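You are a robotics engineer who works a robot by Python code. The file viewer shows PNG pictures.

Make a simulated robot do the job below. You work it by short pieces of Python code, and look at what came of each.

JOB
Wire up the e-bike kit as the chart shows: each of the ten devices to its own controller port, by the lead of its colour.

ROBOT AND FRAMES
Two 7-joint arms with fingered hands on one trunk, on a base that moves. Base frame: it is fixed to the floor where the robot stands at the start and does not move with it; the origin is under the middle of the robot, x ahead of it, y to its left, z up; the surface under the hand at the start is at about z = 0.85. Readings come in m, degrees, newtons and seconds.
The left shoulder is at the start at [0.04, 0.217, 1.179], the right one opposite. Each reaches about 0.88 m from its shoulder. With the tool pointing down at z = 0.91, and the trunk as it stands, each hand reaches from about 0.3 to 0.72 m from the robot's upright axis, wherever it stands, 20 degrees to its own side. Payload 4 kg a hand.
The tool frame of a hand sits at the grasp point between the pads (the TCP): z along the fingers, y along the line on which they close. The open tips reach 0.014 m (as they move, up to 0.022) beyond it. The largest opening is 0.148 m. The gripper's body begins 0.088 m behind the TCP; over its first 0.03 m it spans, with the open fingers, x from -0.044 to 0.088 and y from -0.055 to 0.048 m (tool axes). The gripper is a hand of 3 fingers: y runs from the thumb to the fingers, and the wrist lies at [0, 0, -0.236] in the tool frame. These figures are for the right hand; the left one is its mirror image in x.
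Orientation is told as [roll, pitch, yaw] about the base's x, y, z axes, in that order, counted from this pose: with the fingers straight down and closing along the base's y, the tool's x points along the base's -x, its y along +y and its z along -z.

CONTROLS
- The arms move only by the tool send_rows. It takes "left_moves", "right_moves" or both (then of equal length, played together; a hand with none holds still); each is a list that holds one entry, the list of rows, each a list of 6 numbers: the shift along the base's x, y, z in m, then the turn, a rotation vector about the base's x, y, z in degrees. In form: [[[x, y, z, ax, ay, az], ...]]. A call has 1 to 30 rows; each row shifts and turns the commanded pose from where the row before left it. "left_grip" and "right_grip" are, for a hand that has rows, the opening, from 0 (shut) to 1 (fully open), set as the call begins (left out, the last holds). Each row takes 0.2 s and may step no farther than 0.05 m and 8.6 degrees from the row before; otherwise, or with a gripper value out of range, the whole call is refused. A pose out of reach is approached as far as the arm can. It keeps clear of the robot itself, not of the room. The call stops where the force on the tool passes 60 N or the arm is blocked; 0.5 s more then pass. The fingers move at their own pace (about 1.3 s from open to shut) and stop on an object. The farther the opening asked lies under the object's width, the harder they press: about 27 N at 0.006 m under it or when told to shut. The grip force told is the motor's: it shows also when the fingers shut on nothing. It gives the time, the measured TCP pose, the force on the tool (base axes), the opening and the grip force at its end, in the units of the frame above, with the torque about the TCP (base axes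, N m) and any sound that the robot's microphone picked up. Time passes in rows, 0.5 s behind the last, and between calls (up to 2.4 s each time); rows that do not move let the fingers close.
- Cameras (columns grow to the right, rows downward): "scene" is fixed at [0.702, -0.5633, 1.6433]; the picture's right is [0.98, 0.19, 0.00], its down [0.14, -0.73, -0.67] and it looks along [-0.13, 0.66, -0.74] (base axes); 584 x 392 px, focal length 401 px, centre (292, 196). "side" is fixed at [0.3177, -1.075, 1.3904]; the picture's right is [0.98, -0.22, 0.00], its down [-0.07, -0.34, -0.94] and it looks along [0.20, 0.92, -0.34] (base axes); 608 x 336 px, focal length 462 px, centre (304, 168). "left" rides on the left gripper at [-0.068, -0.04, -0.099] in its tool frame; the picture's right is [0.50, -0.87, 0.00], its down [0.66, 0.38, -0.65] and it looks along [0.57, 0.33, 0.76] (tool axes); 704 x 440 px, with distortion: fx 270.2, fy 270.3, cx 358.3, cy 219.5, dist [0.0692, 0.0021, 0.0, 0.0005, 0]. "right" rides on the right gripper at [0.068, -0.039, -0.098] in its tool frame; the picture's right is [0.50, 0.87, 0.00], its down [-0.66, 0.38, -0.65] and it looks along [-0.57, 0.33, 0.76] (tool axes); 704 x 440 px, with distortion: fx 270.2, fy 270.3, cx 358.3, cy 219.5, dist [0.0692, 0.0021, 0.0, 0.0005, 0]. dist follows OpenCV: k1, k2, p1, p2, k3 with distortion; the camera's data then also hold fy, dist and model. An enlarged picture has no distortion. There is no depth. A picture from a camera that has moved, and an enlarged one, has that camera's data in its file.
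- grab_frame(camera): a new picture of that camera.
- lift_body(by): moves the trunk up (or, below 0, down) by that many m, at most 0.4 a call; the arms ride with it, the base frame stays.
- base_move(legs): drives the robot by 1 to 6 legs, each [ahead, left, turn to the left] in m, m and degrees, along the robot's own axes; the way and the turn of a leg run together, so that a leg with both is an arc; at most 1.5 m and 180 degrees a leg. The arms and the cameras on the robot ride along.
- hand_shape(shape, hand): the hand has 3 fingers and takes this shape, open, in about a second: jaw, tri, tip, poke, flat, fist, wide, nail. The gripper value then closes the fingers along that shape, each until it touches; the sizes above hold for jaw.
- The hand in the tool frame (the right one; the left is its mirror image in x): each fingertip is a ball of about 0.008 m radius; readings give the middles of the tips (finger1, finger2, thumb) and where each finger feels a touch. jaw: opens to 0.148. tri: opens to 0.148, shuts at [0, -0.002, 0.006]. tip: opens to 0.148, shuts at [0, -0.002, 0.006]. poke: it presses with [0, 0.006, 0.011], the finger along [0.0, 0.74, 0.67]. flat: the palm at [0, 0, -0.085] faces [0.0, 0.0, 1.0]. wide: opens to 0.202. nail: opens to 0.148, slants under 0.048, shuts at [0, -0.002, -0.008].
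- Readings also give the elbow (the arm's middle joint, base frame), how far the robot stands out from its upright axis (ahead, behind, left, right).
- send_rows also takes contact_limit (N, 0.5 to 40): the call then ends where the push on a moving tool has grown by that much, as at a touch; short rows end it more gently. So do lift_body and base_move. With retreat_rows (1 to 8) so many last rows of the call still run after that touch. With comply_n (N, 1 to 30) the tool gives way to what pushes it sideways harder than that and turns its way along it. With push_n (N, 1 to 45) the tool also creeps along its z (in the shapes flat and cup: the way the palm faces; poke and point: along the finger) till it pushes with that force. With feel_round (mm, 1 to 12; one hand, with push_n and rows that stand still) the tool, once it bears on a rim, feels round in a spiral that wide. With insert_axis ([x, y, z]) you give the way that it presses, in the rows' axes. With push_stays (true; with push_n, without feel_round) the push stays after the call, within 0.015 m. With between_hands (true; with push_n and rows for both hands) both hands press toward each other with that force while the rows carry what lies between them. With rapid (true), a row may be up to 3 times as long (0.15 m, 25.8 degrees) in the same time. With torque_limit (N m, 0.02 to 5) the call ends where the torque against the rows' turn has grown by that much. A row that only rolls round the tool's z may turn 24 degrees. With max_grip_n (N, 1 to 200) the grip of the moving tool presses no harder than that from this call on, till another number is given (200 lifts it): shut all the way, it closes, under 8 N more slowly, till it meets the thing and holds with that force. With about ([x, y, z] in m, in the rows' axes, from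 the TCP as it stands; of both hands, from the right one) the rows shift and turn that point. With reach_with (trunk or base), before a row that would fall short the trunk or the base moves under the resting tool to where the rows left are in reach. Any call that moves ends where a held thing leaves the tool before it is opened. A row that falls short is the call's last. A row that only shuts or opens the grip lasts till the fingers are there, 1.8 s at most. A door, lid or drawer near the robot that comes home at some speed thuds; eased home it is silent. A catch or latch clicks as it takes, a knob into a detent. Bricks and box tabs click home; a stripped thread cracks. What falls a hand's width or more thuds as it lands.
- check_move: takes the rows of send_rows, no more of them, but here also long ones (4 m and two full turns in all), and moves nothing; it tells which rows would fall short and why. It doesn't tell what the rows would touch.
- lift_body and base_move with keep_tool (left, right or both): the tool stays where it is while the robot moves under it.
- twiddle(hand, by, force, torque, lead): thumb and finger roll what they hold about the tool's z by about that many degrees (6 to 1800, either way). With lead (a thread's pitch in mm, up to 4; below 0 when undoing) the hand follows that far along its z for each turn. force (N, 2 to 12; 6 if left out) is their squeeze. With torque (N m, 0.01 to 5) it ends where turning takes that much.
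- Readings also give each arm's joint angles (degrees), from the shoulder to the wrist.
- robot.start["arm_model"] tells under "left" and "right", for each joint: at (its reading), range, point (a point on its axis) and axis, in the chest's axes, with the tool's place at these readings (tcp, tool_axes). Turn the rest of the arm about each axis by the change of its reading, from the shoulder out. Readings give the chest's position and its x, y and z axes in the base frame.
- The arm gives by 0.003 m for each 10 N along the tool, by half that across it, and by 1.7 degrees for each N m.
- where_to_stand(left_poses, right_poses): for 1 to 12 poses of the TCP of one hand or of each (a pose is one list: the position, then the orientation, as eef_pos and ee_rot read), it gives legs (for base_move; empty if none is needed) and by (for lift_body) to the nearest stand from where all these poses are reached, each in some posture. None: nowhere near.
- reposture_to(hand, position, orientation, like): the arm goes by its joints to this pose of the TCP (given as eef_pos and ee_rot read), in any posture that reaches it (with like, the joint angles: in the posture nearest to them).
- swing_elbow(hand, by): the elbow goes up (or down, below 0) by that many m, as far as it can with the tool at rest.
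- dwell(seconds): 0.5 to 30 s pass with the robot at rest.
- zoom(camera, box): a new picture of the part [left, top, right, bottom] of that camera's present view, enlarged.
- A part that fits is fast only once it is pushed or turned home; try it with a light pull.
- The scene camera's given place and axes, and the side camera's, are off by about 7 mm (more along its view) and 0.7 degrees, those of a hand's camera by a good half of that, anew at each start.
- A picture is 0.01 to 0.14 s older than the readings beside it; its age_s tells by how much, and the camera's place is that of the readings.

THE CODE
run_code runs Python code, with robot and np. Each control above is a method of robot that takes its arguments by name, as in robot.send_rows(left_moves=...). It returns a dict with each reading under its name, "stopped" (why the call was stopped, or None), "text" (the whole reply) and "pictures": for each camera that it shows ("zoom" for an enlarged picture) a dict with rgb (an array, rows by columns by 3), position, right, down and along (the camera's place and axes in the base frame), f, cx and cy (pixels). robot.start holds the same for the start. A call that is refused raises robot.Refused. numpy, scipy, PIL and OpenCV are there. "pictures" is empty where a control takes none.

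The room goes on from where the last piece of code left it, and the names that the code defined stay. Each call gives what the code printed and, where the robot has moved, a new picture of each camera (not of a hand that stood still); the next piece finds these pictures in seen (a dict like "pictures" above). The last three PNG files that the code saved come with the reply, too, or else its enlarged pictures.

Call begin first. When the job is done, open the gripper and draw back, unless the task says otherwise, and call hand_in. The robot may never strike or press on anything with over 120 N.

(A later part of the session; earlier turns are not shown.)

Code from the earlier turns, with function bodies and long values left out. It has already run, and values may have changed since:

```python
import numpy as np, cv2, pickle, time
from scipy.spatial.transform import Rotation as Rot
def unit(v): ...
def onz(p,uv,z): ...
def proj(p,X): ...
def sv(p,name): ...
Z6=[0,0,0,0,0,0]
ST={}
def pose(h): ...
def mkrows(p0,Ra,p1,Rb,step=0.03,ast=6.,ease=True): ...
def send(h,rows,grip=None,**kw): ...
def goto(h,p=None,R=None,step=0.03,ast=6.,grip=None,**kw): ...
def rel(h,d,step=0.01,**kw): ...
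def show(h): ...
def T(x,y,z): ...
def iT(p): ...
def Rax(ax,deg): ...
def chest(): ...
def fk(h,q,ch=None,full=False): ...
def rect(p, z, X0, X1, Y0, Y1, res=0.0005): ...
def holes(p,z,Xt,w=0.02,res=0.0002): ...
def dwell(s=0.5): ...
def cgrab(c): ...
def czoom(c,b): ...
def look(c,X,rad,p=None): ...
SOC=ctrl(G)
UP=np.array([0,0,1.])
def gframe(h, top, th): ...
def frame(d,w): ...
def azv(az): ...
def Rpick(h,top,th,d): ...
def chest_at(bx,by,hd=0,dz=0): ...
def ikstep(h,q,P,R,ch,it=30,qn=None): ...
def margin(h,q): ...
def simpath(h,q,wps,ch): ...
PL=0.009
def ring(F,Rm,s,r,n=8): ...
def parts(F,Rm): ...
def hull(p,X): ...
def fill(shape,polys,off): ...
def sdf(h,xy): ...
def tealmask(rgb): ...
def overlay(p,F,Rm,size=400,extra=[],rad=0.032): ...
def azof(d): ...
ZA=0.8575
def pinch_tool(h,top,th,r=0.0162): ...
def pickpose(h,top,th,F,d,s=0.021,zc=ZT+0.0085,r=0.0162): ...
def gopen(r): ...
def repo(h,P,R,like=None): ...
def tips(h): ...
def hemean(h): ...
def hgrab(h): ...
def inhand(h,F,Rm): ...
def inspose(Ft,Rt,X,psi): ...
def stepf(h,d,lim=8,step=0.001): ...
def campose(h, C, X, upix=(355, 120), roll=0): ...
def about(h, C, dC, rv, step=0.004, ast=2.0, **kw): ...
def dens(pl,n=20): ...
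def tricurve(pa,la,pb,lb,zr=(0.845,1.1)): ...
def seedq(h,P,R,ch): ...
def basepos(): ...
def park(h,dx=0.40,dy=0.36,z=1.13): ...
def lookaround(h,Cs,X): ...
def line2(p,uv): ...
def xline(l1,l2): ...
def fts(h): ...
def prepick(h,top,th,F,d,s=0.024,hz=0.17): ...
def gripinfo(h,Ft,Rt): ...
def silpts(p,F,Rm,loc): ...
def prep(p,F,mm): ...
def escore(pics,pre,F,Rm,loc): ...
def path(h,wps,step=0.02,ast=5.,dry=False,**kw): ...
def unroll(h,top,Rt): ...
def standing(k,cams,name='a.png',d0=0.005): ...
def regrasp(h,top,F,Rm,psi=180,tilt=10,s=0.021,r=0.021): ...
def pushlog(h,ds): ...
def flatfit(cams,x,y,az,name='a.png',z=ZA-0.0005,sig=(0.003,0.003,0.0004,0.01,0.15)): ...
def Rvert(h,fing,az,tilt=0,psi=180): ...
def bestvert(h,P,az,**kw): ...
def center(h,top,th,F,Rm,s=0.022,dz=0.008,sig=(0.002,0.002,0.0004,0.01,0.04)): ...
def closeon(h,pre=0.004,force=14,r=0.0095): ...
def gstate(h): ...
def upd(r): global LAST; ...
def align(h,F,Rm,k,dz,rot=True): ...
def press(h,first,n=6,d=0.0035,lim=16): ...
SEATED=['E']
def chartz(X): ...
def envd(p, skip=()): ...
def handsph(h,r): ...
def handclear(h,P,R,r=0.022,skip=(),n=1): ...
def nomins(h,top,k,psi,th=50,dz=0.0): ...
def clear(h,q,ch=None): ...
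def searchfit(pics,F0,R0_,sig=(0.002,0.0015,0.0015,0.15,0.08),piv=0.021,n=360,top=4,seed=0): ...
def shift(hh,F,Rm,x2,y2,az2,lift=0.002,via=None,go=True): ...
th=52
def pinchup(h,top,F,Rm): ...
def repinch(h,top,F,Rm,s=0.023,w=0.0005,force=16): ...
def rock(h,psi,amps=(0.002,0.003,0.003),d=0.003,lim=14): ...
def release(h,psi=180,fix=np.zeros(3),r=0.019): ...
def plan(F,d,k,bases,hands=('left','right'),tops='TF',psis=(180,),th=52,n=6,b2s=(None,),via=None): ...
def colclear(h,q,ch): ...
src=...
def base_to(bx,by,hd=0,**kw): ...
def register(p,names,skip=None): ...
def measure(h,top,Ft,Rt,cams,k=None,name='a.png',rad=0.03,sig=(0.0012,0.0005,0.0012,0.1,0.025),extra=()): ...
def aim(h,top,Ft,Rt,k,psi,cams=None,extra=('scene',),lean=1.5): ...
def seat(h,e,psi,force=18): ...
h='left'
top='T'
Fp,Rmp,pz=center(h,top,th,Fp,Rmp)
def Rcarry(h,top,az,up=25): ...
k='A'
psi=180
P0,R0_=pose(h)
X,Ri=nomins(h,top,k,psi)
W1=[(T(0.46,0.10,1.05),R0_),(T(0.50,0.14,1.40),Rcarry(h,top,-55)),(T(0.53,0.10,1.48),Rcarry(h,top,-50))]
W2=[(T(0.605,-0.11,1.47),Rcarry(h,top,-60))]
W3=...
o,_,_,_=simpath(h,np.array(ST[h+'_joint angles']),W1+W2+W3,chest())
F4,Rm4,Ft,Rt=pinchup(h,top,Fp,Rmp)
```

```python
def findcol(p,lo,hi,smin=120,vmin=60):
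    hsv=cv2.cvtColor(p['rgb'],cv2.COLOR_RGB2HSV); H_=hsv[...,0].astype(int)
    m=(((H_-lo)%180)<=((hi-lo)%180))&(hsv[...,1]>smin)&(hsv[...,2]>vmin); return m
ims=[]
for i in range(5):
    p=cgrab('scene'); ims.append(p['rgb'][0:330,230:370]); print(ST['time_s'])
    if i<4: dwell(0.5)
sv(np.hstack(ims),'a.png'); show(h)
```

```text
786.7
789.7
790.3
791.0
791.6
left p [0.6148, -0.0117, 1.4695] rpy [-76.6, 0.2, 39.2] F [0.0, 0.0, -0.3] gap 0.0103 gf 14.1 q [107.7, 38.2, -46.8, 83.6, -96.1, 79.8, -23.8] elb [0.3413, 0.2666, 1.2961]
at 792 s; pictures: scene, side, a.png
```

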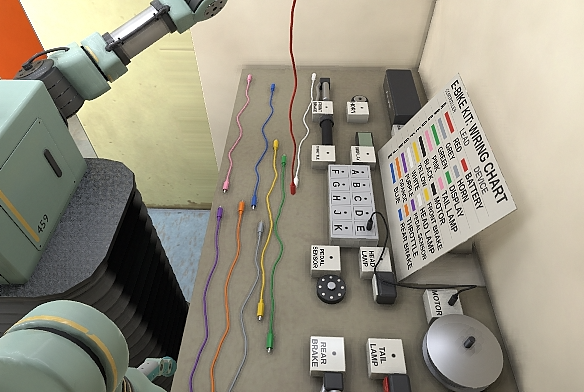

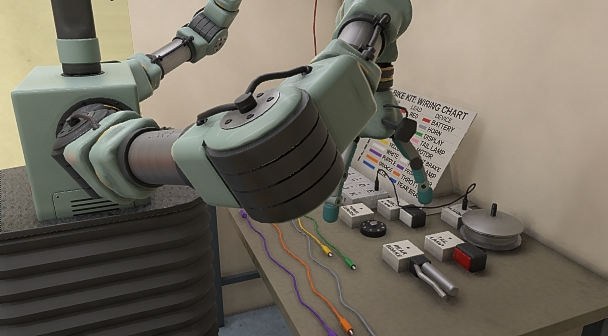

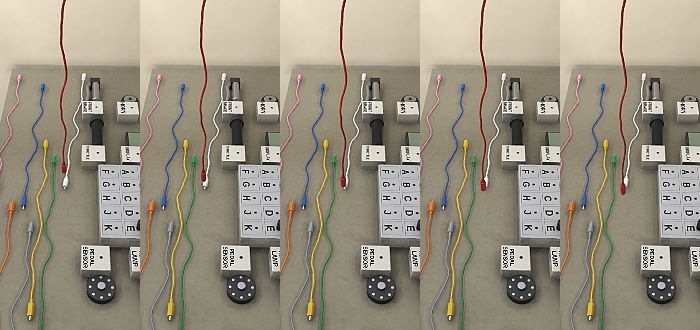

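```python
W3=[(T(0.615,-0.19,1.46),Rcarry(h,top,-60)),(T(0.615,-0.17,1.40),Rcarry(h,top,-60)),(T(0.615,-0.05,1.32),Rcarry(h,top,-55)),(T(0.63,0.12,1.18),Rcarry(h,top,-30,0))]
P1,R1=inspose(Ft,Rt,SOC[k]+0.03*UP,psi)
path(h,W3[:2],step=0.015); path(h,W3[2:]+[(P1+0.07*UP+0.04*azv(psi),R1),(P1,R1)],step=0.025,ast=7); gstate(h)
e,Ft,Rt=aim(h,top,Ft,Rt,k,psi,extra=('scene','side')); print(iT(e))
```

```text
sim [  99.   36.  -49.   95. -102.   68.  -13.] 0.0 49 (0.299, 'table')
sim [  91.   44. -101.   83. -132.   62. -148.] 0.0001 23 (0.189, 'ctrl')
808.5 gf 14.1 gap 0.0103 [[-0.0095, 0.0032, 0.0049], [0.0096, 0.0031, 0.0037], [0.0008, -0.0069, 0.0027]] [[-0.0054, 0.0048, 0.0083], [0.0064, 0.0049, 0.0074], [-0.0003, -0.0018, 0.0062]]
808.5 d [-0.147  0.028 -0.989] x [-0.6  0.3 -1.5 -8.4 -0.9] score 36 [48] | theta 46 pinch [-21.   -0.4   4.2] | tip-hole [-4.2 -0.2 19.9] [(3, [0.1, -1.2, -0.8])]
809.9 d [ 0.01  -0.009 -1.   ] x [-0.1  0.1 -0.4 -1.  -0.2] score 40 [44] | theta 45 pinch [-20.8  -0.2   4.6] | tip-hole [1.2 0.  6.4] [(3, [-0.8, -1.2, -0.5])]
810.5 d [ 0.001 -0.014 -1.   ] x [-0.1  0.1 -0.1 -0.5  0. ] score 41 [43] | theta 44 pinch [-20.7  -0.1   4.7] | tip-hole [0.3 0.5 4.9] [(3, [-0.3, -1.1, 0.0]), (1, [0.0, 0.2, 0.2]), (1, [-0.1, 0.2, 0.3])]
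[-0.0002 -0.0003 -0.0047]
at 810 s; pictures: scene, left, side, a.png
```

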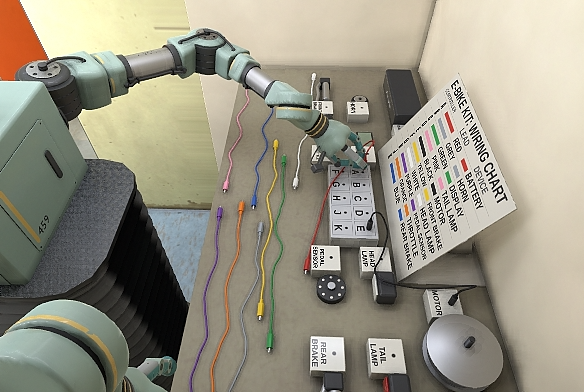

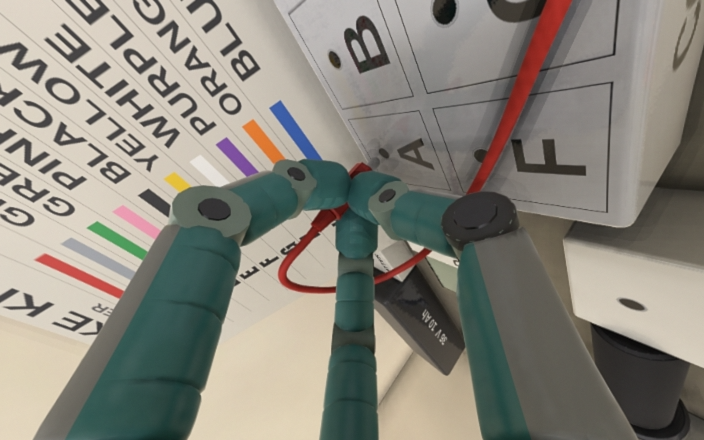

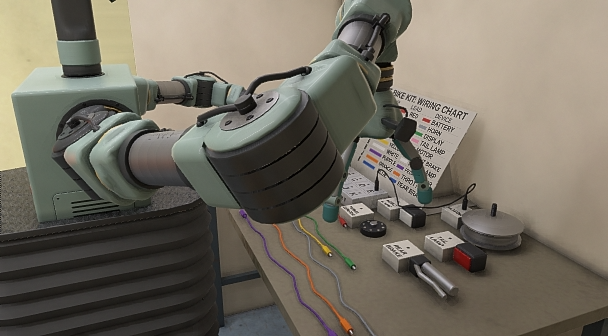

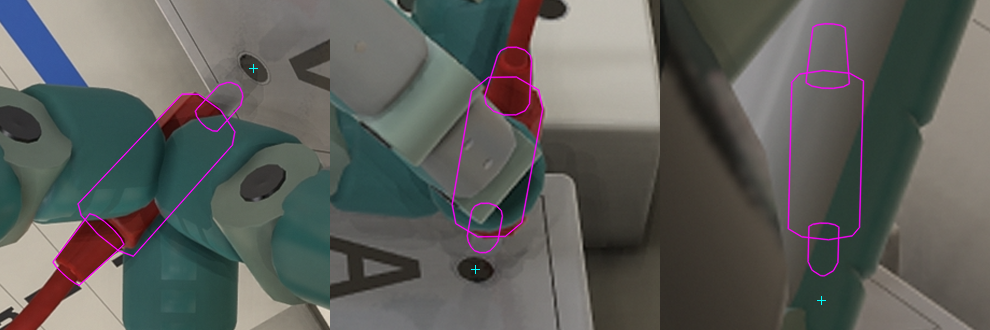

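```python
res=seat(h,e+T(-0.0003,0,0),psi); print(res)
F,Rm=standing(k,[h],d0=0.0 if res=='snap' else 0.004)
```

```text
811.8 [0.7506 0.0884 0.9199] F [-0.4 -0.1  2.5] gf 18.3 [[-0.0063, 0.0044, 0.0084], [0.0054, 0.0049, 0.0085], [-0.0005, -0.0024, 0.0059]]
812.7 [0.7513 0.0876 0.9187] F [-0.3 -0.1  4.1] gf 17.8 [[-0.006, 0.0049, 0.0094], [0.0062, 0.0043, 0.0092], [0.0004, -0.0014, 0.007]]
813.4 [0.7503 0.0894 0.916 ] F [-0.3  1.   8.2] gf 17.6 [[-0.0061, 0.0052, 0.0087], [0.0069, 0.0049, 0.0097], None]
rock 815.8 [0.7501 0.0889 0.9144] F [-0.1 -0.8 10.1] [[-0.0058, 0.0049, 0.0087], [0.0066, 0.005, 0.0086], None]
rock 818.1 [0.7492 0.0877 0.9122] F [ 0.2 -0.2  5.8] [[-0.0064, 0.005, 0.0086], [0.0051, 0.005, 0.01], None]
  >> heard: snap
rock 820.3 [0.7481 0.0889 0.9098] F [0.4 0.4 5.7] [[-0.0063, 0.0032, 0.0092], [0.005, 0.0035, 0.0097], None]
snap
reg [None]
A face-hole mm [-0.1  0.1  2.5] d [ 0.029 -0.036 -0.999] 32 [43]
at 820 s; pictures: scene, left, side, a.png
```

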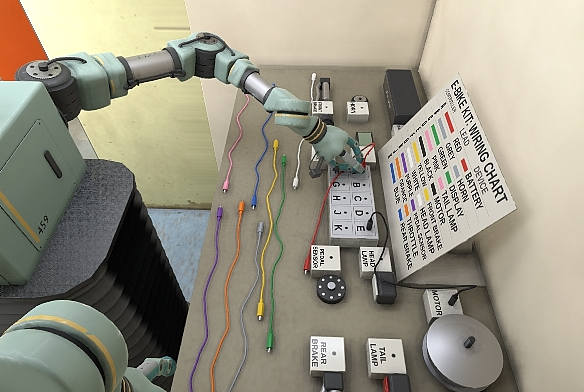

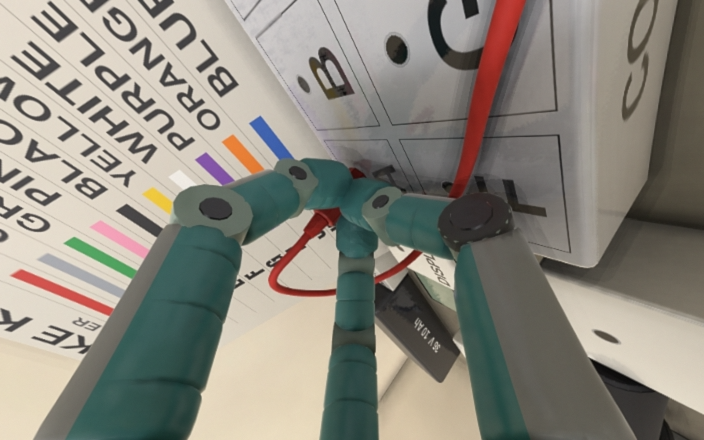

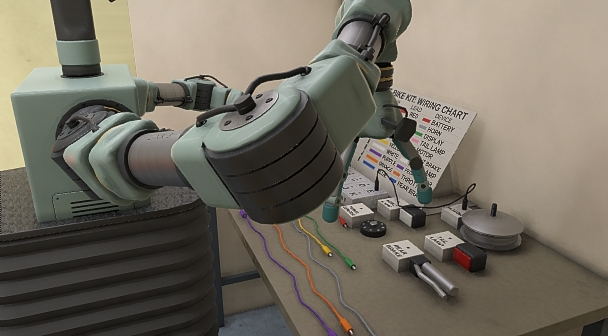

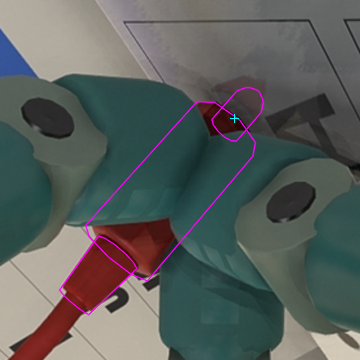

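```python
def home(h,lim=10):
    for i in range(3):
        if ST[h+'_force'][2]>lim and i>0: break
        r=send(h,[[0,0,-0.0015,0,0,0]]*2); print('home',iT(pose(h)[0]),iT(r[h+'_force']).round(1),r.get(h+'_touch') is not None)
        if r['stopped'] or r.get(h+'_touch') is None: break
def checkseat(h,k,cams=None):
    X=SOC[k]; cams=cams or [h]; nb=[n for n in sorted(SOC,key=lambda n:np.linalg.norm(SOC[n]-X))[1:6] if n not in SEATED]
    pics=[register(look(c,X+0.012*UP,0.09),nb) for c in cams]
    F,Rm,x,sc,n=searchfit(pics,X,frame(-UP,azv(180)),sig=(0.003,0.0005,0.0005,0.06,0.06),piv=0.0,n=300)
    print(k,'face-hole mm',(1000*iT(F-X)).round(1),'d',iT(Rm[:,0]).round(3),round(sc),n)
    sv(np.hstack([overlay(p,F,Rm,330,extra=[X],rad=0.03) for p in pics]+[cv2.resize(look(h,X+0.002*UP,0.018)['rgb'],(528,330))]),'a.png'); return F,Rm
home(h); release(h,psi); F,Rm=checkseat(h,k)
```

```text
home [0.7508 0.0882 0.9065] [-1.5 -0.6  6.2] True
STOPPED: stopped in row 2 (left hand): the held thing left the tool; the commanded pose is now the measured one
home [0.7506 0.0888 0.9065] [-0.5 -0.7  0.3] True
unloaded [ 0.7 -2.   0.8]
[2.8 0.2 6.7] [None, None, [-0.0006, -0.0252, 0.0114]]
A face-hole mm [0.  0.1 0.3] d [-0.007 -0.001 -1.   ] 82 [87]
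at 825 s; pictures: scene, left, side, a.png
```

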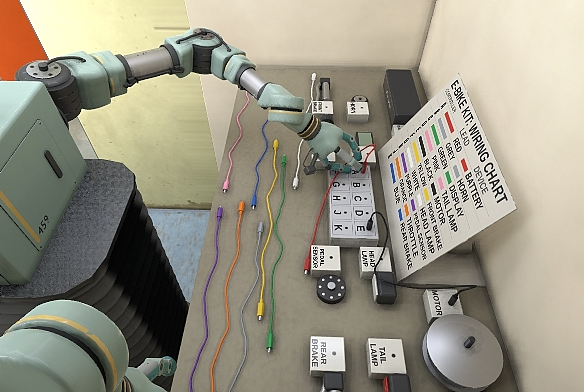

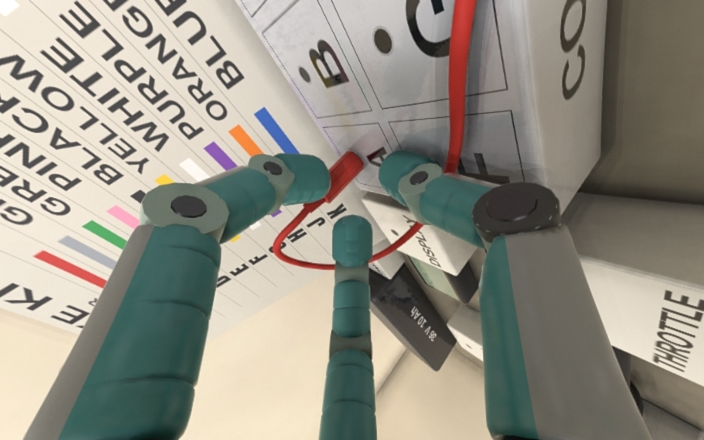

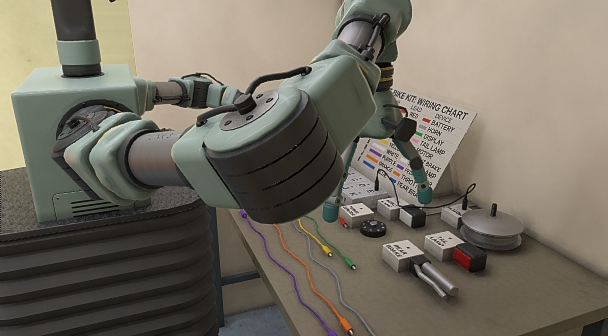

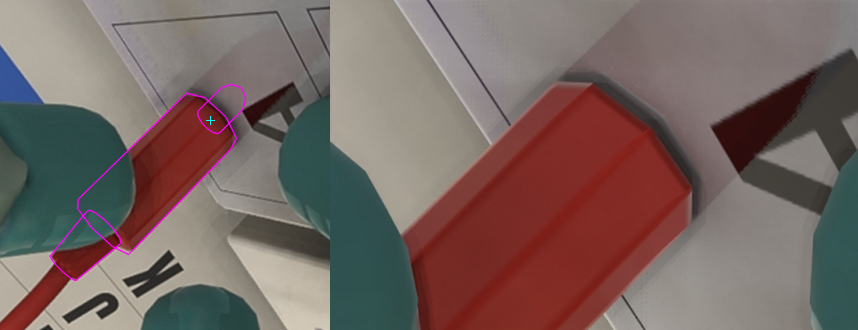

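```python
import glob,os
if 'A' not in SEATED: SEATED.append('A')
print(SEATED)
for f in sorted(glob.glob('/workdir/lib/h*.py'), key=lambda s:int(''.join(c for c in os.path.basename(s) if c.isdigit()) or 0)):
    print('#####',f,os.path.getsize(f))
import inspect
fs=[n for n,v in globals().items() if callable(v) and hasattr(v,'__code__')]
print(fs)
```

```text
['E', 'MOTOR', 'A']
##### /workdir/lib/h1.py 1740
##### /workdir/lib/h2.py 2822
##### /workdir/lib/h3.py 1448
##### /workdir/lib/h4.py 2589
##### /workdir/lib/h5.py 4485
##### /workdir/lib/h6.py 3011
##### /workdir/lib/h7.py 631
##### /workdir/lib/h8.py 438
##### /workdir/lib/h9.py 2189
##### /workdir/lib/h10.py 3872
##### /workdir/lib/h11.py 3786
##### /workdir/lib/h12.py 7644
##### /workdir/lib/h13.py 1931
##### /workdir/lib/h14.py 4984
['sv', 'least_squares', 'rpy2R', 'R2rpy', 'unit', 'Kof', 'ray', 'onz', 'proj', 'tri', 'grab', 'zoom', 'upd', 'pose', 'mkrows', 'send', 'chk', 'goto', 'rel', 'show', 'T', 'iT', 'Rax', 'chest', 'fk', 'rect', 'zoomat', 'holes', 'record', 'RR', 'dwell', 'corr', 'ctrl', 'solve', 'cgrab', 'czoom', 'czoomat', 'look', 'survey', 'safe_goto', 'camT', 'gframe', 'frame', 'azv', 'Rpick', 'Rins', 'chest_at', 'ikstep', 'margin', 'iks', 'simpath', 'minimize', 'ring', 'parts', 'hull', 'fill', 'sdf', 'tealmask', 'fitplug', 'overlay', 'azof', 'map_coordinates', 'edgefit', 'pinch_tool', 'pickpose', 'gopen', 'repo', 'tips', 'hemean', 'hgrab', 'inhand', 'inspose', 'measure', 'stepf', 'campose', 'register', 'about', 'dens', 'tricurve', 'seedq', 'plan', 'basepos', 'base_to', 'flatfit', 'park', 'lookaround', 'line2', 'xline', 'chartz', 'clear', 'fts', 'prepick', 'center', 'closeon', 'gripinfo', 'silpts', 'prep', 'escore', 'searchfit', 'path', 'unroll', 'align', 'standing', 'regrasp', 'pushlog', 'Rvert',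 'bestvert', 'gstate', '_upd', 'press', 'release', 'envd', 'handsph', 'handclear', 'nomins', 'shift', 'pinchup', 'repinch', 'rock', 'colclear', 'aim', 'seat', 'Rcarry', 'findcol', 'home', 'checkseat']
at 825 s; pictures: none, as the robot has not moved
```

```python
for k,v in SOC.items(): print(k,iT(v))
print(PL)
```

```text
A [0.7617 0.0867 0.8914]
B [0.7616 0.0408 0.8914]
C [ 0.7616 -0.0052  0.8914]
D [ 0.7615 -0.0512  0.8914]
E [ 0.7615 -0.0971  0.8914]
F [0.7097 0.0867 0.8914]
G [0.7097 0.0408 0.8914]
H [ 0.7097 -0.0052  0.8914]
J [ 0.7096 -0.0511  0.8914]
K [ 0.7096 -0.0971  0.8914]
THR [0.6726 0.1642 0.8852]
DISP [0.7824 0.1642 0.8852]
PED [ 0.6726 -0.1757  0.8852]
HEAD [ 0.7822 -0.1757  0.8852]
MOTOR [ 0.912  -0.2754  0.8852]
TAIL [ 0.782  -0.3853  0.8852]
REAR [ 0.6726 -0.3853  0.8852]
HORN [0.7824 0.3745 0.8852]
FRONT [0.6726 0.3745 0.8852]
BATT [0.9124 0.2645 0.8852]
0.009
at 825 s; pictures: none, as the robot has not moved
```

```python
h='left'
r=rel(h,0.05*azv(180)+0.05*UP,step=0.008,contact_limit=2.5); print(r.get(h+'_touch'))
r=rel(h,0.03*azv(180)+0.08*UP,step=0.015); dwell(); show(h)
ps=cgrab('scene'); 
z1=czoom('scene',[60,30,460,300]); sv(z1,'a.png')
```

```text
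None
left p [0.6322, 0.1905, 1.0481] rpy [46.4, -1.0, -80.9] F [0.2, 0.4, 0.7] gap 0.0227 gf 0.0 q [93.0, 61.1, -88.0, 117.3, -149.4, 80.3, -139.7] elb [0.2485, 0.3442, 1.1929]
at 831 s; pictures: scene, left, side, a.png
```

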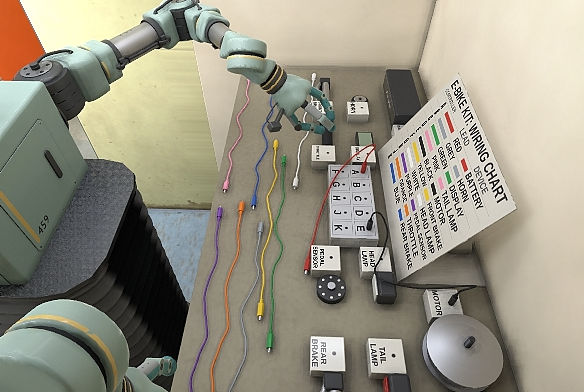

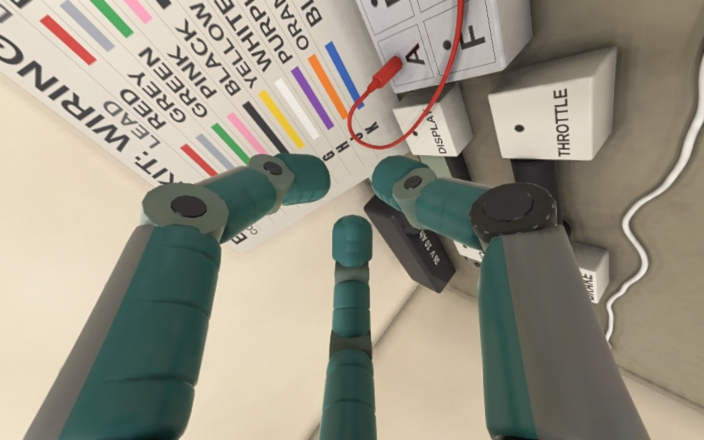

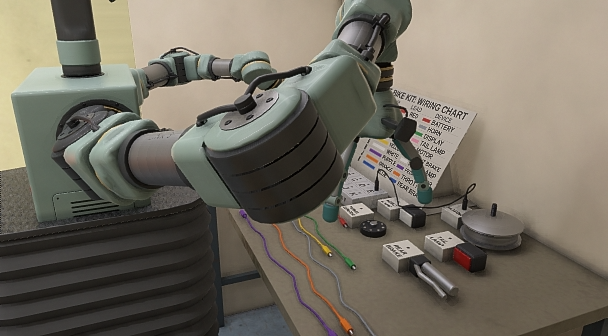

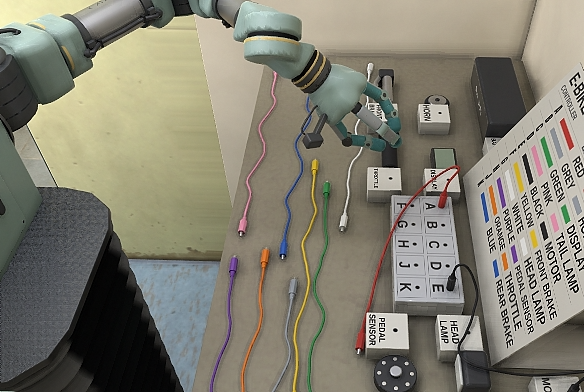

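```python
F,Rm=flatfit(['scene','side'],0.615,-0.17,-100,sig=(0.005,0.005,0.0004,0.01,0.2))
sv(np.hstack([look(c,F,0.12)['rgb'][:336] for c in ('scene','side')]),'b.png')
print(basepos())
```

```text
flat [ 0.6207 -0.1792  0.8569] -97.4 89 [70, 46]
[ 0.0626 -0.2232  0.3   ]
at 831 s; pictures: a.png, b.png
```

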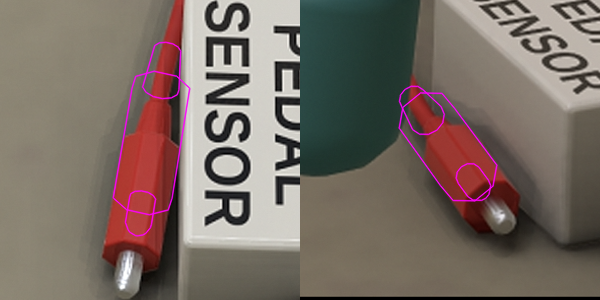

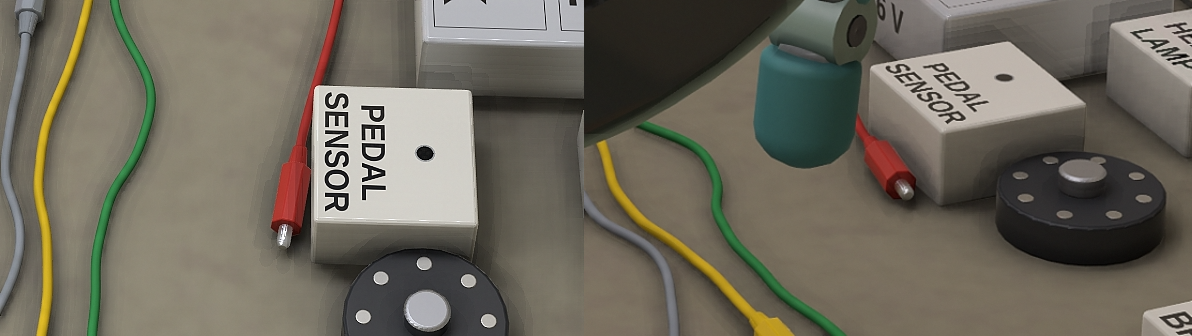

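```python
F,Rm=flatfit(['scene','side'],0.617,-0.191,-98,sig=(0.002,0.002,0.0004,0.01,0.1))
ps=cgrab('scene'); z=look('scene',T(0.66,-0.05,0.86),0.25)
sv(rect(z,0.853,0.5,0.85,-0.25,0.2,res=0.0005),'b.png')
for hh in ('left','right'):
    try: shift(hh,F,Rm,0.59,-0.08,-85,go=False)
    except Exception as e: print(hh,'err',e)
Pp,Rp=pickpose('left','T',52,F,Rm[:,0],s=0.022); print(handclear('left',Pp,Rp,n=4)); print(handclear('left',Pp,Rp,r=0.016,n=4))
print({k:(v.min(0),v.max(0)) for k,v in parts(np.zeros(3),np.eye(3)).items()})
```

```text
flat [ 0.6184 -0.1944  0.8571] -98.0 185 [114, 79]
('T', -82, (-0.0162, 'f1k1', 'PED')) [  90.   10. -107.   71. -110.   88. -146.] (0.136, 'cableE')
('G', -82, (-0.0162, 'Tk1', 'PED')) [  81.    1.  -90.   60. -131.  104.  -32.] (0.136, 'cableE')
[(-0.0235, 'f2k1', 'PED'), (-0.0221, 'f2tip', 'PED'), (-0.0097, 'f2l2', 'PED'), (-0.008, 'f2l1', 'ctrl')]
[(-0.0244, 'f2k1', 'PED'), (-0.0167, 'f2tip', 'PED'), (-0.0103, 'f2l2', 'PED'), (-0.0071, 'f2l1', 'ctrl')]
{'body': (array([-0.028, -0.006, -0.006]), array([0.   , 0.006, 0.006])), 'rel': (array([-0.038 , -0.0039, -0.0039]), array([-0.028 ,  0.0039,  0.0039])), 'pin': (array([ 0.    , -0.0027, -0.0027]), array([0.009 , 0.0027, 0.0027])), 'cab': (array([-0.048 , -0.0065, -0.0065]), array([-0.038 ,  0.0065,  0.0065]))}
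at 831 s; pictures: a.png, b.png
```

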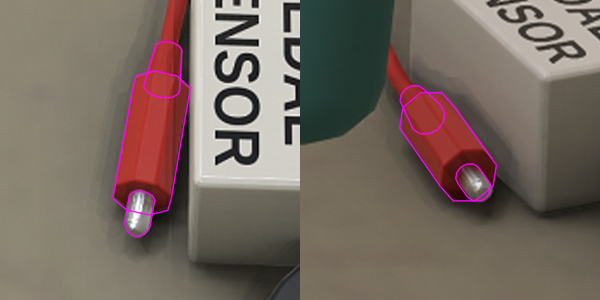

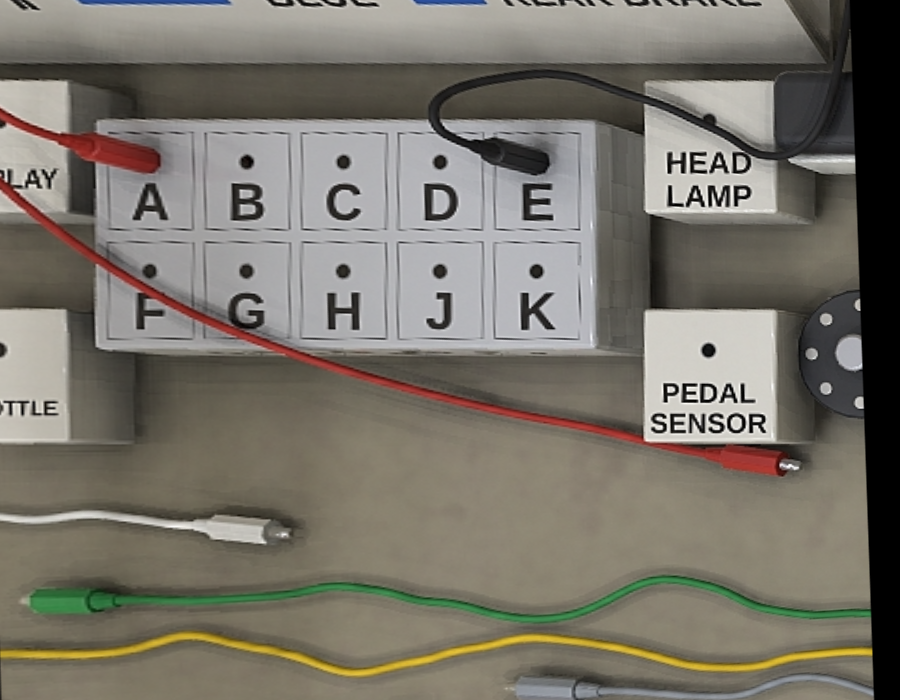

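```python
def vertat(hh,X,az,moves=(),ro=0.019,tilt=0,psi=180,pr=True):
    c=[]
    for sd in (90,-90):
        for fing in 'TFG':
            Rv=Rvert(hh,fing,az+sd,tilt,psi); Pv=X-0.004*azv(az+sd)-Rv@np.array([0,0,0.006])
            q=seedq(hh,Pv,Rv,chest())
            if q is None: continue
            o,w,mm,_=simpath(hh,q,[(Pv+m,Rv) for m in moves] or [(Pv,Rv)],chest())
            if w>0.002: continue
            hc=min(handclear(hh,Pv+m,Rv,ro) for m in [0*UP]+list(moves))
            c.append((min(hc[0],0.012)*2000+min(mm,margin(hh,q),25)-abs(q[6]-ST[hh+'_joint angles'][6])*0.02,fing,sd,hc,Pv,Rv,q))
    b=max(c,key=lambda t:t[0])
    if pr: print(b[1:4],b[6].round(0),clear(hh,b[6]))
    return b[4:]
def over(hh,Pv,Rv,q,ro=0.019,hz=0.17,dz=0.03):
    P0=pose(hh)[0]
    if P0[2]<1.02: goto(hh,np.r_[P0[:2],1.03])
    send(hh,[Z6],grip=gopen(ro))
    q2,e=ikstep(hh,q,Pv+hz*UP,Rv,chest()); repo(hh,Pv+hz*UP,Rv,q2)
    assert path(hh,[(Pv+dz*UP,Rv)],step=0.025); dwell()
Xc=T(0.6365,-0.085,0.8595)
Pv,Rv,q=vertat('left',Xc,-101,[T(-0.04,0.075,0)])
over('left',Pv,Rv,q)
pl=cgrab('left'); 
im=rect(pl,0.853,0.56,0.72,-0.2,0.04,res=0.0004)
for t in tips('left'):
    t=iT(t); cv2.circle(im,(int((0.04-t[1])/0.0004),int((0.72-t[0])/0.0004)),20,(255,0,255),1)
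sv(im,'a.png')
```

```text
('G', -90, (-0.005, 'f2l2', 'ctrl')) [  82.   22.  -91.   73. -128.  102.  -52.] (0.108, 'cableE')
sim [  86.   23.  -94.   75. -123.  101.  -51.] 0.0 41 (0.13, 'cableE')
at 837 s; pictures: scene, left, side, a.png
```

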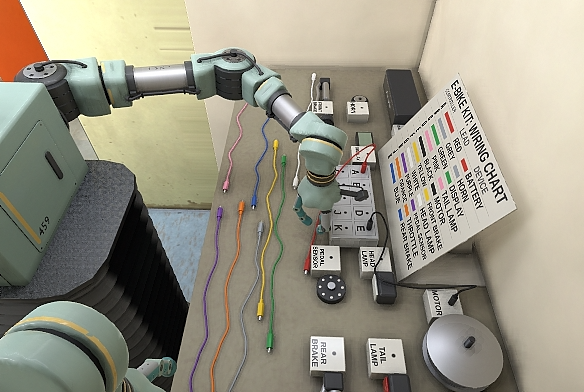

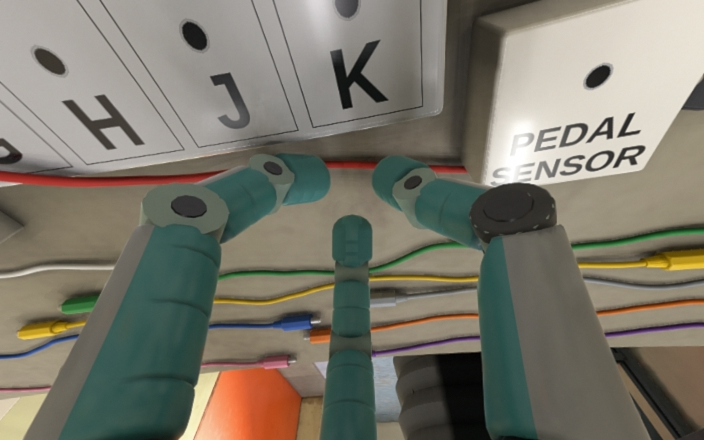

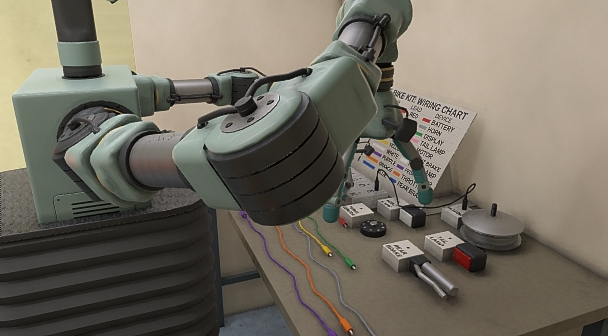

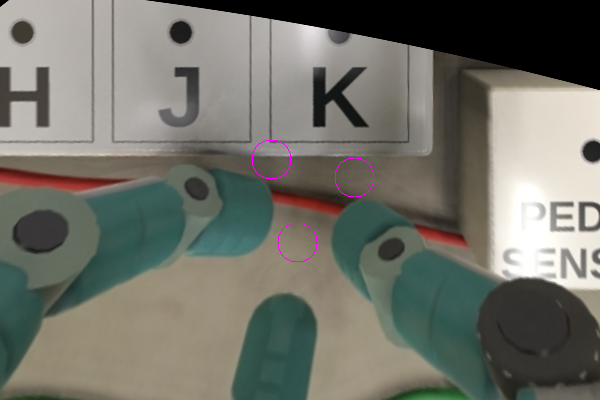

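```python
hh='left'
Rv=Rvert(hh,'G',-178); Pv=T(0.6355,-0.085,0.8595)-Rv@np.array([0,0,0.006])
print(handclear(hh,Pv,Rv,0.015,n=3))
send(hh,[Z6],grip=gopen(0.015))
goto(hh,Pv+0.02*UP,Rv,step=0.004,contact_limit=2.5)
r=rel(hh,[0,0,-0.026],step=0.002,contact_limit=2.5); print(iT(pose(hh)[0]),r.get(hh+'_touch'),iT(tips(hh)))
pl=cgrab('left'); sv(pl,'a.png')
```

```text
[(0.0064, 'Tl2', 'ctrl'), (0.009, 'f2l2', 'ctrl'), (0.0102, 'Tk2', 'ctrl')]
STOPPED: stopped in row 11 (left hand): the force on the tool changed by as much as was asked; the commanded pose now lies on the row's line, as far along as the tool got
[ 0.6347 -0.0858  0.8675] None [[ 0.6407 -0.0734  0.8609]
 [ 0.6201 -0.0867  0.8618]
 [ 0.6424 -0.098   0.861 ]]
at 843 s; pictures: scene, left, side, a.png
```

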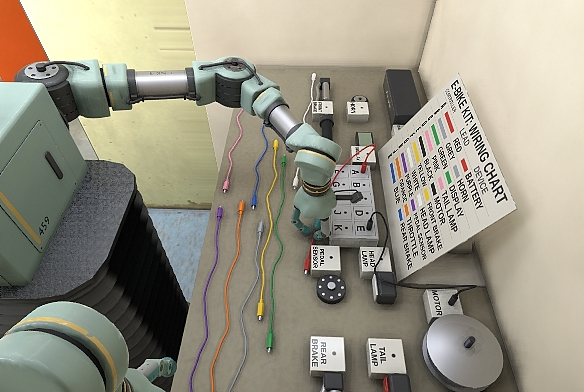

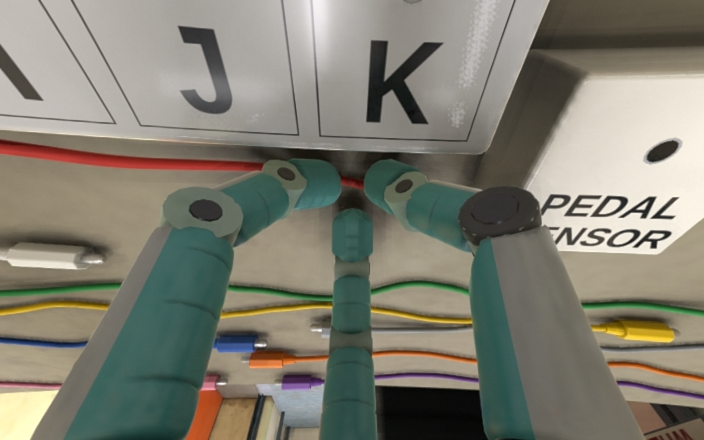

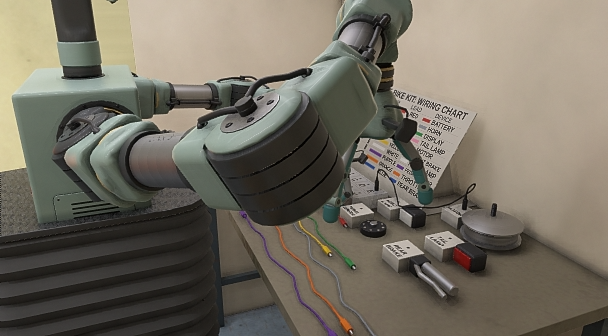

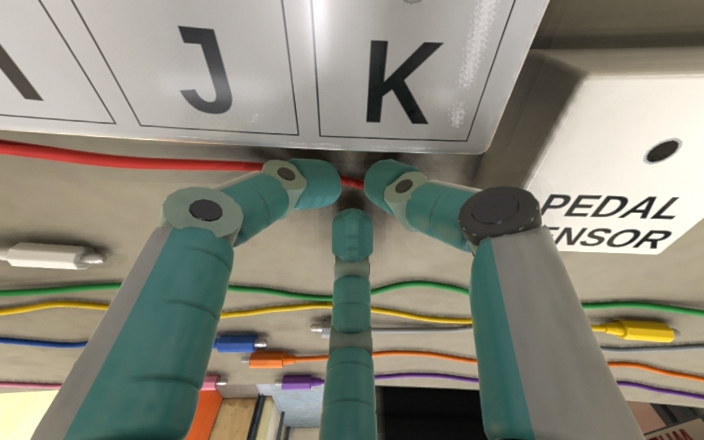

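```python
rel(hh,[0,0,0.005],step=0.005); rel(hh,T(0.005,-0.004,0),step=0.004,contact_limit=2.5)
r=rel(hh,[0,0,-0.012],step=0.002,contact_limit=2.5); print(iT(pose(hh)[0]),r.get(hh+'_touch'),iT(tips(hh)))
r=send(hh,[[float(v) for v in T(-0.002,0,0)]+[0,0,0]]*2+[Z6]*3,grip=gopen(0.0085),max_grip_n=8); print(ST[hh+'_force'],ST[hh+'_gripper_force'],fts(hh),r.get(hh+'_touch'))
r=rel(hh,T(-0.02,0.025,0),step=0.005,contact_limit=6); print(ST[hh+'_force'],r.get(hh+'_touch'))
sv(look('scene',T(0.62,-0.1,0.86),0.15),'a.png')
```

```text
STOPPED: stopped in row 6 (left hand): the force on the tool changed by as much as was asked; the commanded pose now lies on the row's line, as far along as the tool got
[ 0.64   -0.0894  0.8645] [None, [0.012, 0.0054, 0.0141], None] [[ 0.6478 -0.0762  0.8574]
 [ 0.6254 -0.0902  0.8588]
 [ 0.6477 -0.1016  0.858 ]]
[-0.6, 1.3, 3.0] 8.0 [[-0.0059, 0.0023, 0.0082], [0.0049, 0.0022, 0.0079], [-0.0001, -0.005, 0.0063]] None
[1.5, -0.3, 3.0] None
at 850 s; pictures: scene, left, side, a.png
```

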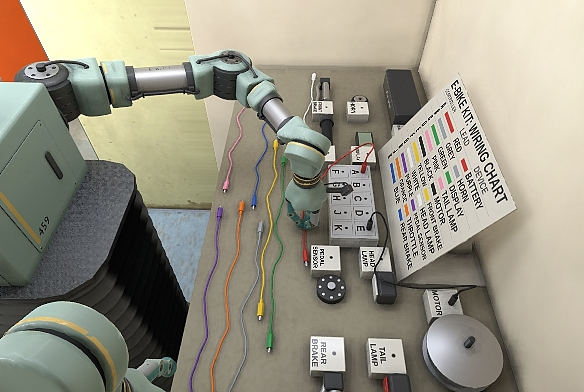

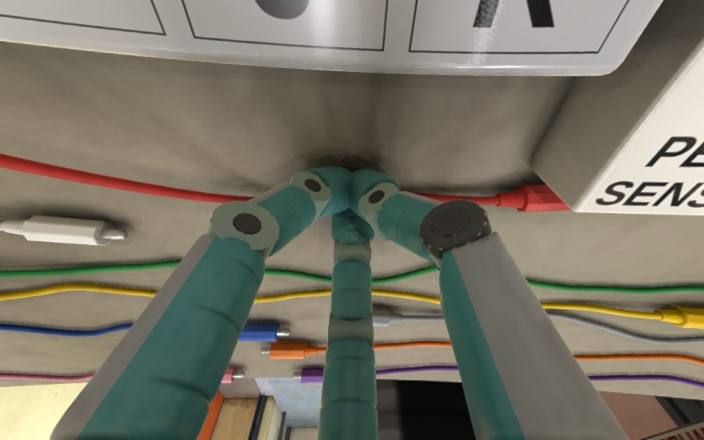

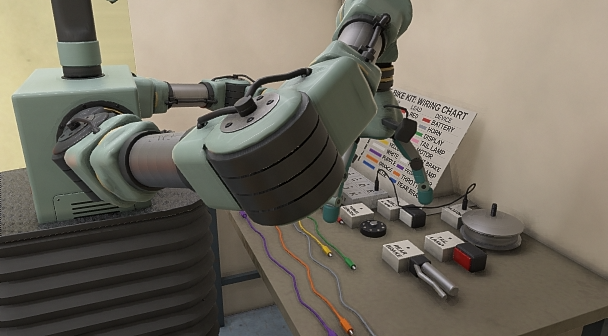

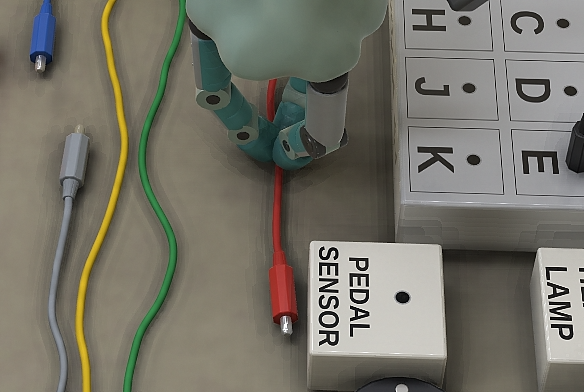

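```python
r=rel(hh,T(-0.022,0.07,0),step=0.007,contact_limit=6); print(ST[hh+'_force'],r.get(hh+'_touch'))
send(hh,[Z6,Z6,[0,0,0.003,0,0,0]],grip=gopen(0.016)); rel(hh,[0,0,0.08],step=0.012); dwell()
sv(look('scene',T(0.62,-0.05,0.86),0.2),'a.png')
```

```text
[1.3, -0.2, 2.9] None
at 858 s; pictures: scene, left, side, a.png
```

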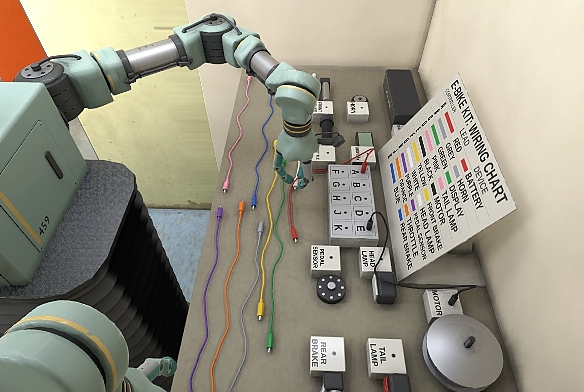

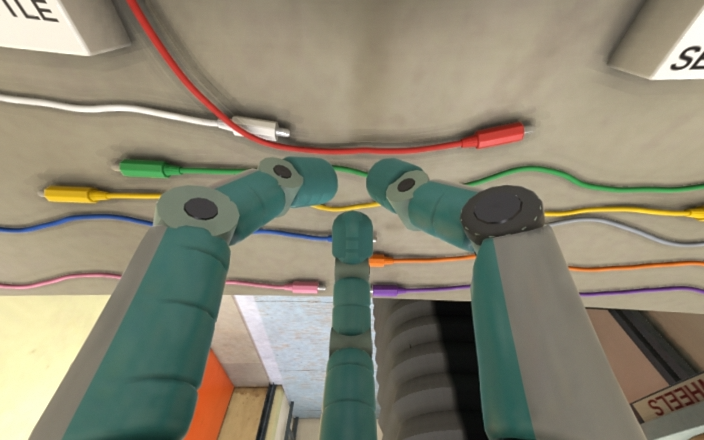

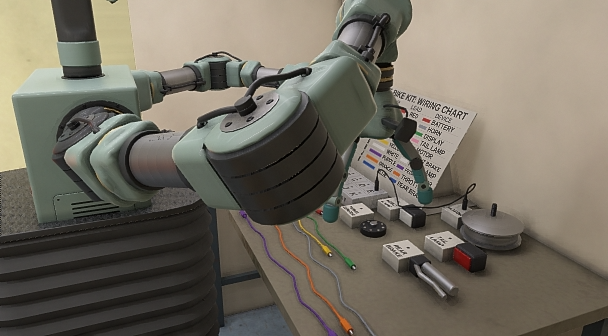

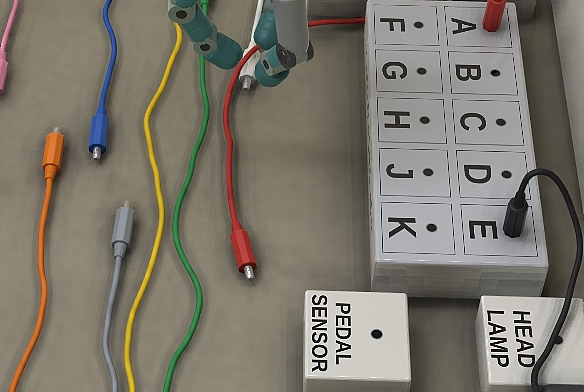

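```python
pl=cgrab('left'); a=iT(onz(pl,(523,131),ZA)); b=iT(onz(pl,(478,139),ZA)); print(a,b)
F,Rm=flatfit(['scene','left'],a[0],a[1],azof(T(*(a-b))))
bases=[(0.06,-0.22,0),(0.10,-0.1,0),(0.10,0.0,-15),(0.10,0.05,-15),(0.10,-0.05,-15),(0.1,-0.05,0),(0.1,0.0,0),(0.09,0.05,-30)]
o=plan(F,Rm[:,0],'BATT',bases,hands=('left',),tops='T',psis=(150,165,180),b2s=(None,(0.10,0.0,-15),(0.10,0.05,-15),(0.1,0.0,0)),n=10)
sv(look('scene',T(0.78,0.15,0.88),0.22),'b.png')
```

```text
[ 0.5911 -0.1105  0.8575] [ 0.5849 -0.0825  0.8575]
flat [ 0.5912 -0.108   0.8581] -75.6 217 [97, 142]
12 left T (0.1, 0.0, -15) None 180 [  57.   45.  -78.  116. -137.   44.    1.] [  90.   47. -110.   64. -121.   49. -147.] 23 (0.077, 'table') 0.141 (0.111, 'wall') (0.0445, 'f2k2', 'ctrl') (-0.0017, 'f1k1', 'battery')
11 left T (0.06, -0.22, 0) (0.1, 0.05, -15) 180 [ 57.  50. -70.  95. -87.  53. -65.] [  88.   44. -104.   65. -129.   55. -143.] 25 (0.085, 'table') 0.234 (0.088, 'wall') (0.0445, 'f2k2', 'ctrl') (-0.0017, 'f1k1', 'battery')
11 left T (0.1, -0.1, 0) (0.1, 0.05, -15) 180 [  58.   40.  -77.  107. -112.   45.  -31.] [  90.   43. -109.   65. -126.   52. -142.] 28 (0.076, 'table') 0.168 (0.092, 'wall') (0.0445, 'f2k2', 'ctrl') (-0.0017, 'f1k1', 'battery')
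11 left T (0.1, -0.05, 0) (0.1, 0.05, -15) 180 [  60.   34.  -79.  106. -119.   46.  -22.] [  91.   43. -111.   65. -125.   51. -141.] 29 (0.069, 'table') 0.149 (0.091, 'wall') (0.0445, 'f2k2', 'ctrl') (-0.0017, 'f1k1', 'battery')
11 left T (0.1, 0.0, 0) (0.1, 0.0, -15) 180 [  61.   27.  -80.  103. -125.   46.  -15.] [  91.   47. -112.   64. -120.   48. -147.] 25 (0.065, 'table') 0.135 (0.111, 'wall') (0.0445, 'f2k2', 'ctrl') (-0.0017, 'f1k1', 'battery')
11 left T (0.1, 0.0, 0) (0.1, 0.05, -15) 180 [  61.   27.  -80.  103. -125.   46.  -15.] [  92.   43. -113.   65. -124.   50. -140.] 30 (0.065, 'table') 0.135 (0.09, 'wall') (0.0445, 'f2k2', 'ctrl') (-0.0017, 'f1k1', 'battery')
10 left T (0.1, 0.05, -15) None 180 [  59.   37.  -79.  112. -142.   47.    6.] [  92.   42. -114.   65. -123.   50. -140.] 24 (0.069, 'table') 0.136 (0.095, 'wall') (0.0445, 'f2k2', 'ctrl') (-0.0017, 'f1k1', 'battery')
10 left T (0.1, -0.1, 0) (0.1, 0.0, -15) 180 [  58.   40.  -77.  107. -112.   45.  -31.] [  89.   48. -107.   64. -122.   50. -148.] 24 (0.076, 'table') 0.168 (0.112, 'wall') (0.0445, 'f2k2', 'ctrl') (-0.0017, 'f1k1', 'battery')
10 left T (0.1, -0.05, 0) (0.1, 0.0, -15) 180 [  60.   34.  -79.  106. -119.   46.  -22.] [  90.   48. -109.   64. -121.   49. -148.] 24 (0.069, 'table') 0.149 (0.111, 'wall') (0.0445, 'f2k2', 'ctrl') (-0.0017, 'f1k1', 'battery')
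9 left T (0.1, 0.0, -15) (0.1, 0.0, -15) 180 [  57.   45.  -78.  116. -137.   44.    1.] [  90.   47. -110.   64. -121.   49. -147.] 23 (0.077, 'table') 0.141 (0.111, 'wall') (0.0445, 'f2k2', 'ctrl') (-0.0017, 'f1k1', 'battery')
at 858 s; pictures: a.png, b.png
```

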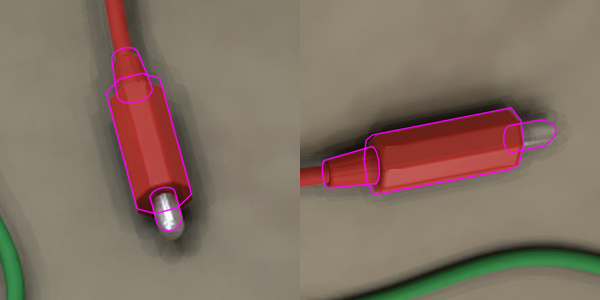

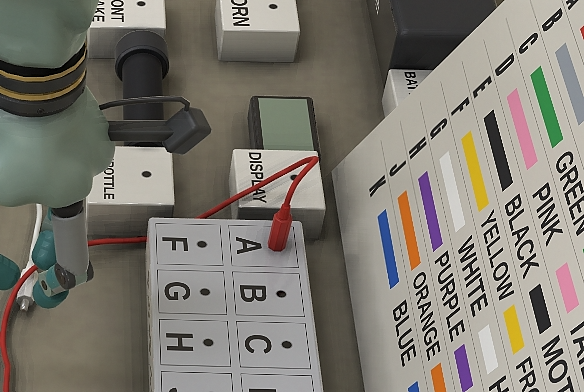

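```python
for psi in (150,160,170,180,190,200):
    X,Ri=nomins('left','T','BATT',psi,52)
    print(psi,handclear('left',X,Ri,r=0.012,skip=('BATT',),n=3),handclear('left',X,Ri,r=0.019,skip=('BATT',),n=1), handclear('left',X+0.07*UP+0.04*azv(psi),Ri,r=0.012,n=1))
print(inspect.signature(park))
```

```text
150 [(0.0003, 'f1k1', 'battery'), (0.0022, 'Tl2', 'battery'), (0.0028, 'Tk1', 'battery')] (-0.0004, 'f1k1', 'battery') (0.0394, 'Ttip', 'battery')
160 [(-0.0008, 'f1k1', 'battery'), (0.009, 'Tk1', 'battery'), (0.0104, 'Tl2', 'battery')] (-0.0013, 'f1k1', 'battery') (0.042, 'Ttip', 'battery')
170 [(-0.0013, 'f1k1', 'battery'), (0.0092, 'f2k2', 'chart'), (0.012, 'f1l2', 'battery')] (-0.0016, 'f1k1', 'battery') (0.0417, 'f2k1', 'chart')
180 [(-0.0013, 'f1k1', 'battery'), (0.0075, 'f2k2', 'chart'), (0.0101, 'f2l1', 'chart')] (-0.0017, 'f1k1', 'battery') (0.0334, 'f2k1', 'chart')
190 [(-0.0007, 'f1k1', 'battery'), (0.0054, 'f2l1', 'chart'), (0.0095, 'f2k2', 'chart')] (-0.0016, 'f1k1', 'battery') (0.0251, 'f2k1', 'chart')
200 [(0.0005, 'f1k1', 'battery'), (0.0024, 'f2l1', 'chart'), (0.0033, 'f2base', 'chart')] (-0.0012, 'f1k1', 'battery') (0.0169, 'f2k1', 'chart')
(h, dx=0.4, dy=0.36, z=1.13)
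at 858 s; pictures: none, as the robot has not moved
```

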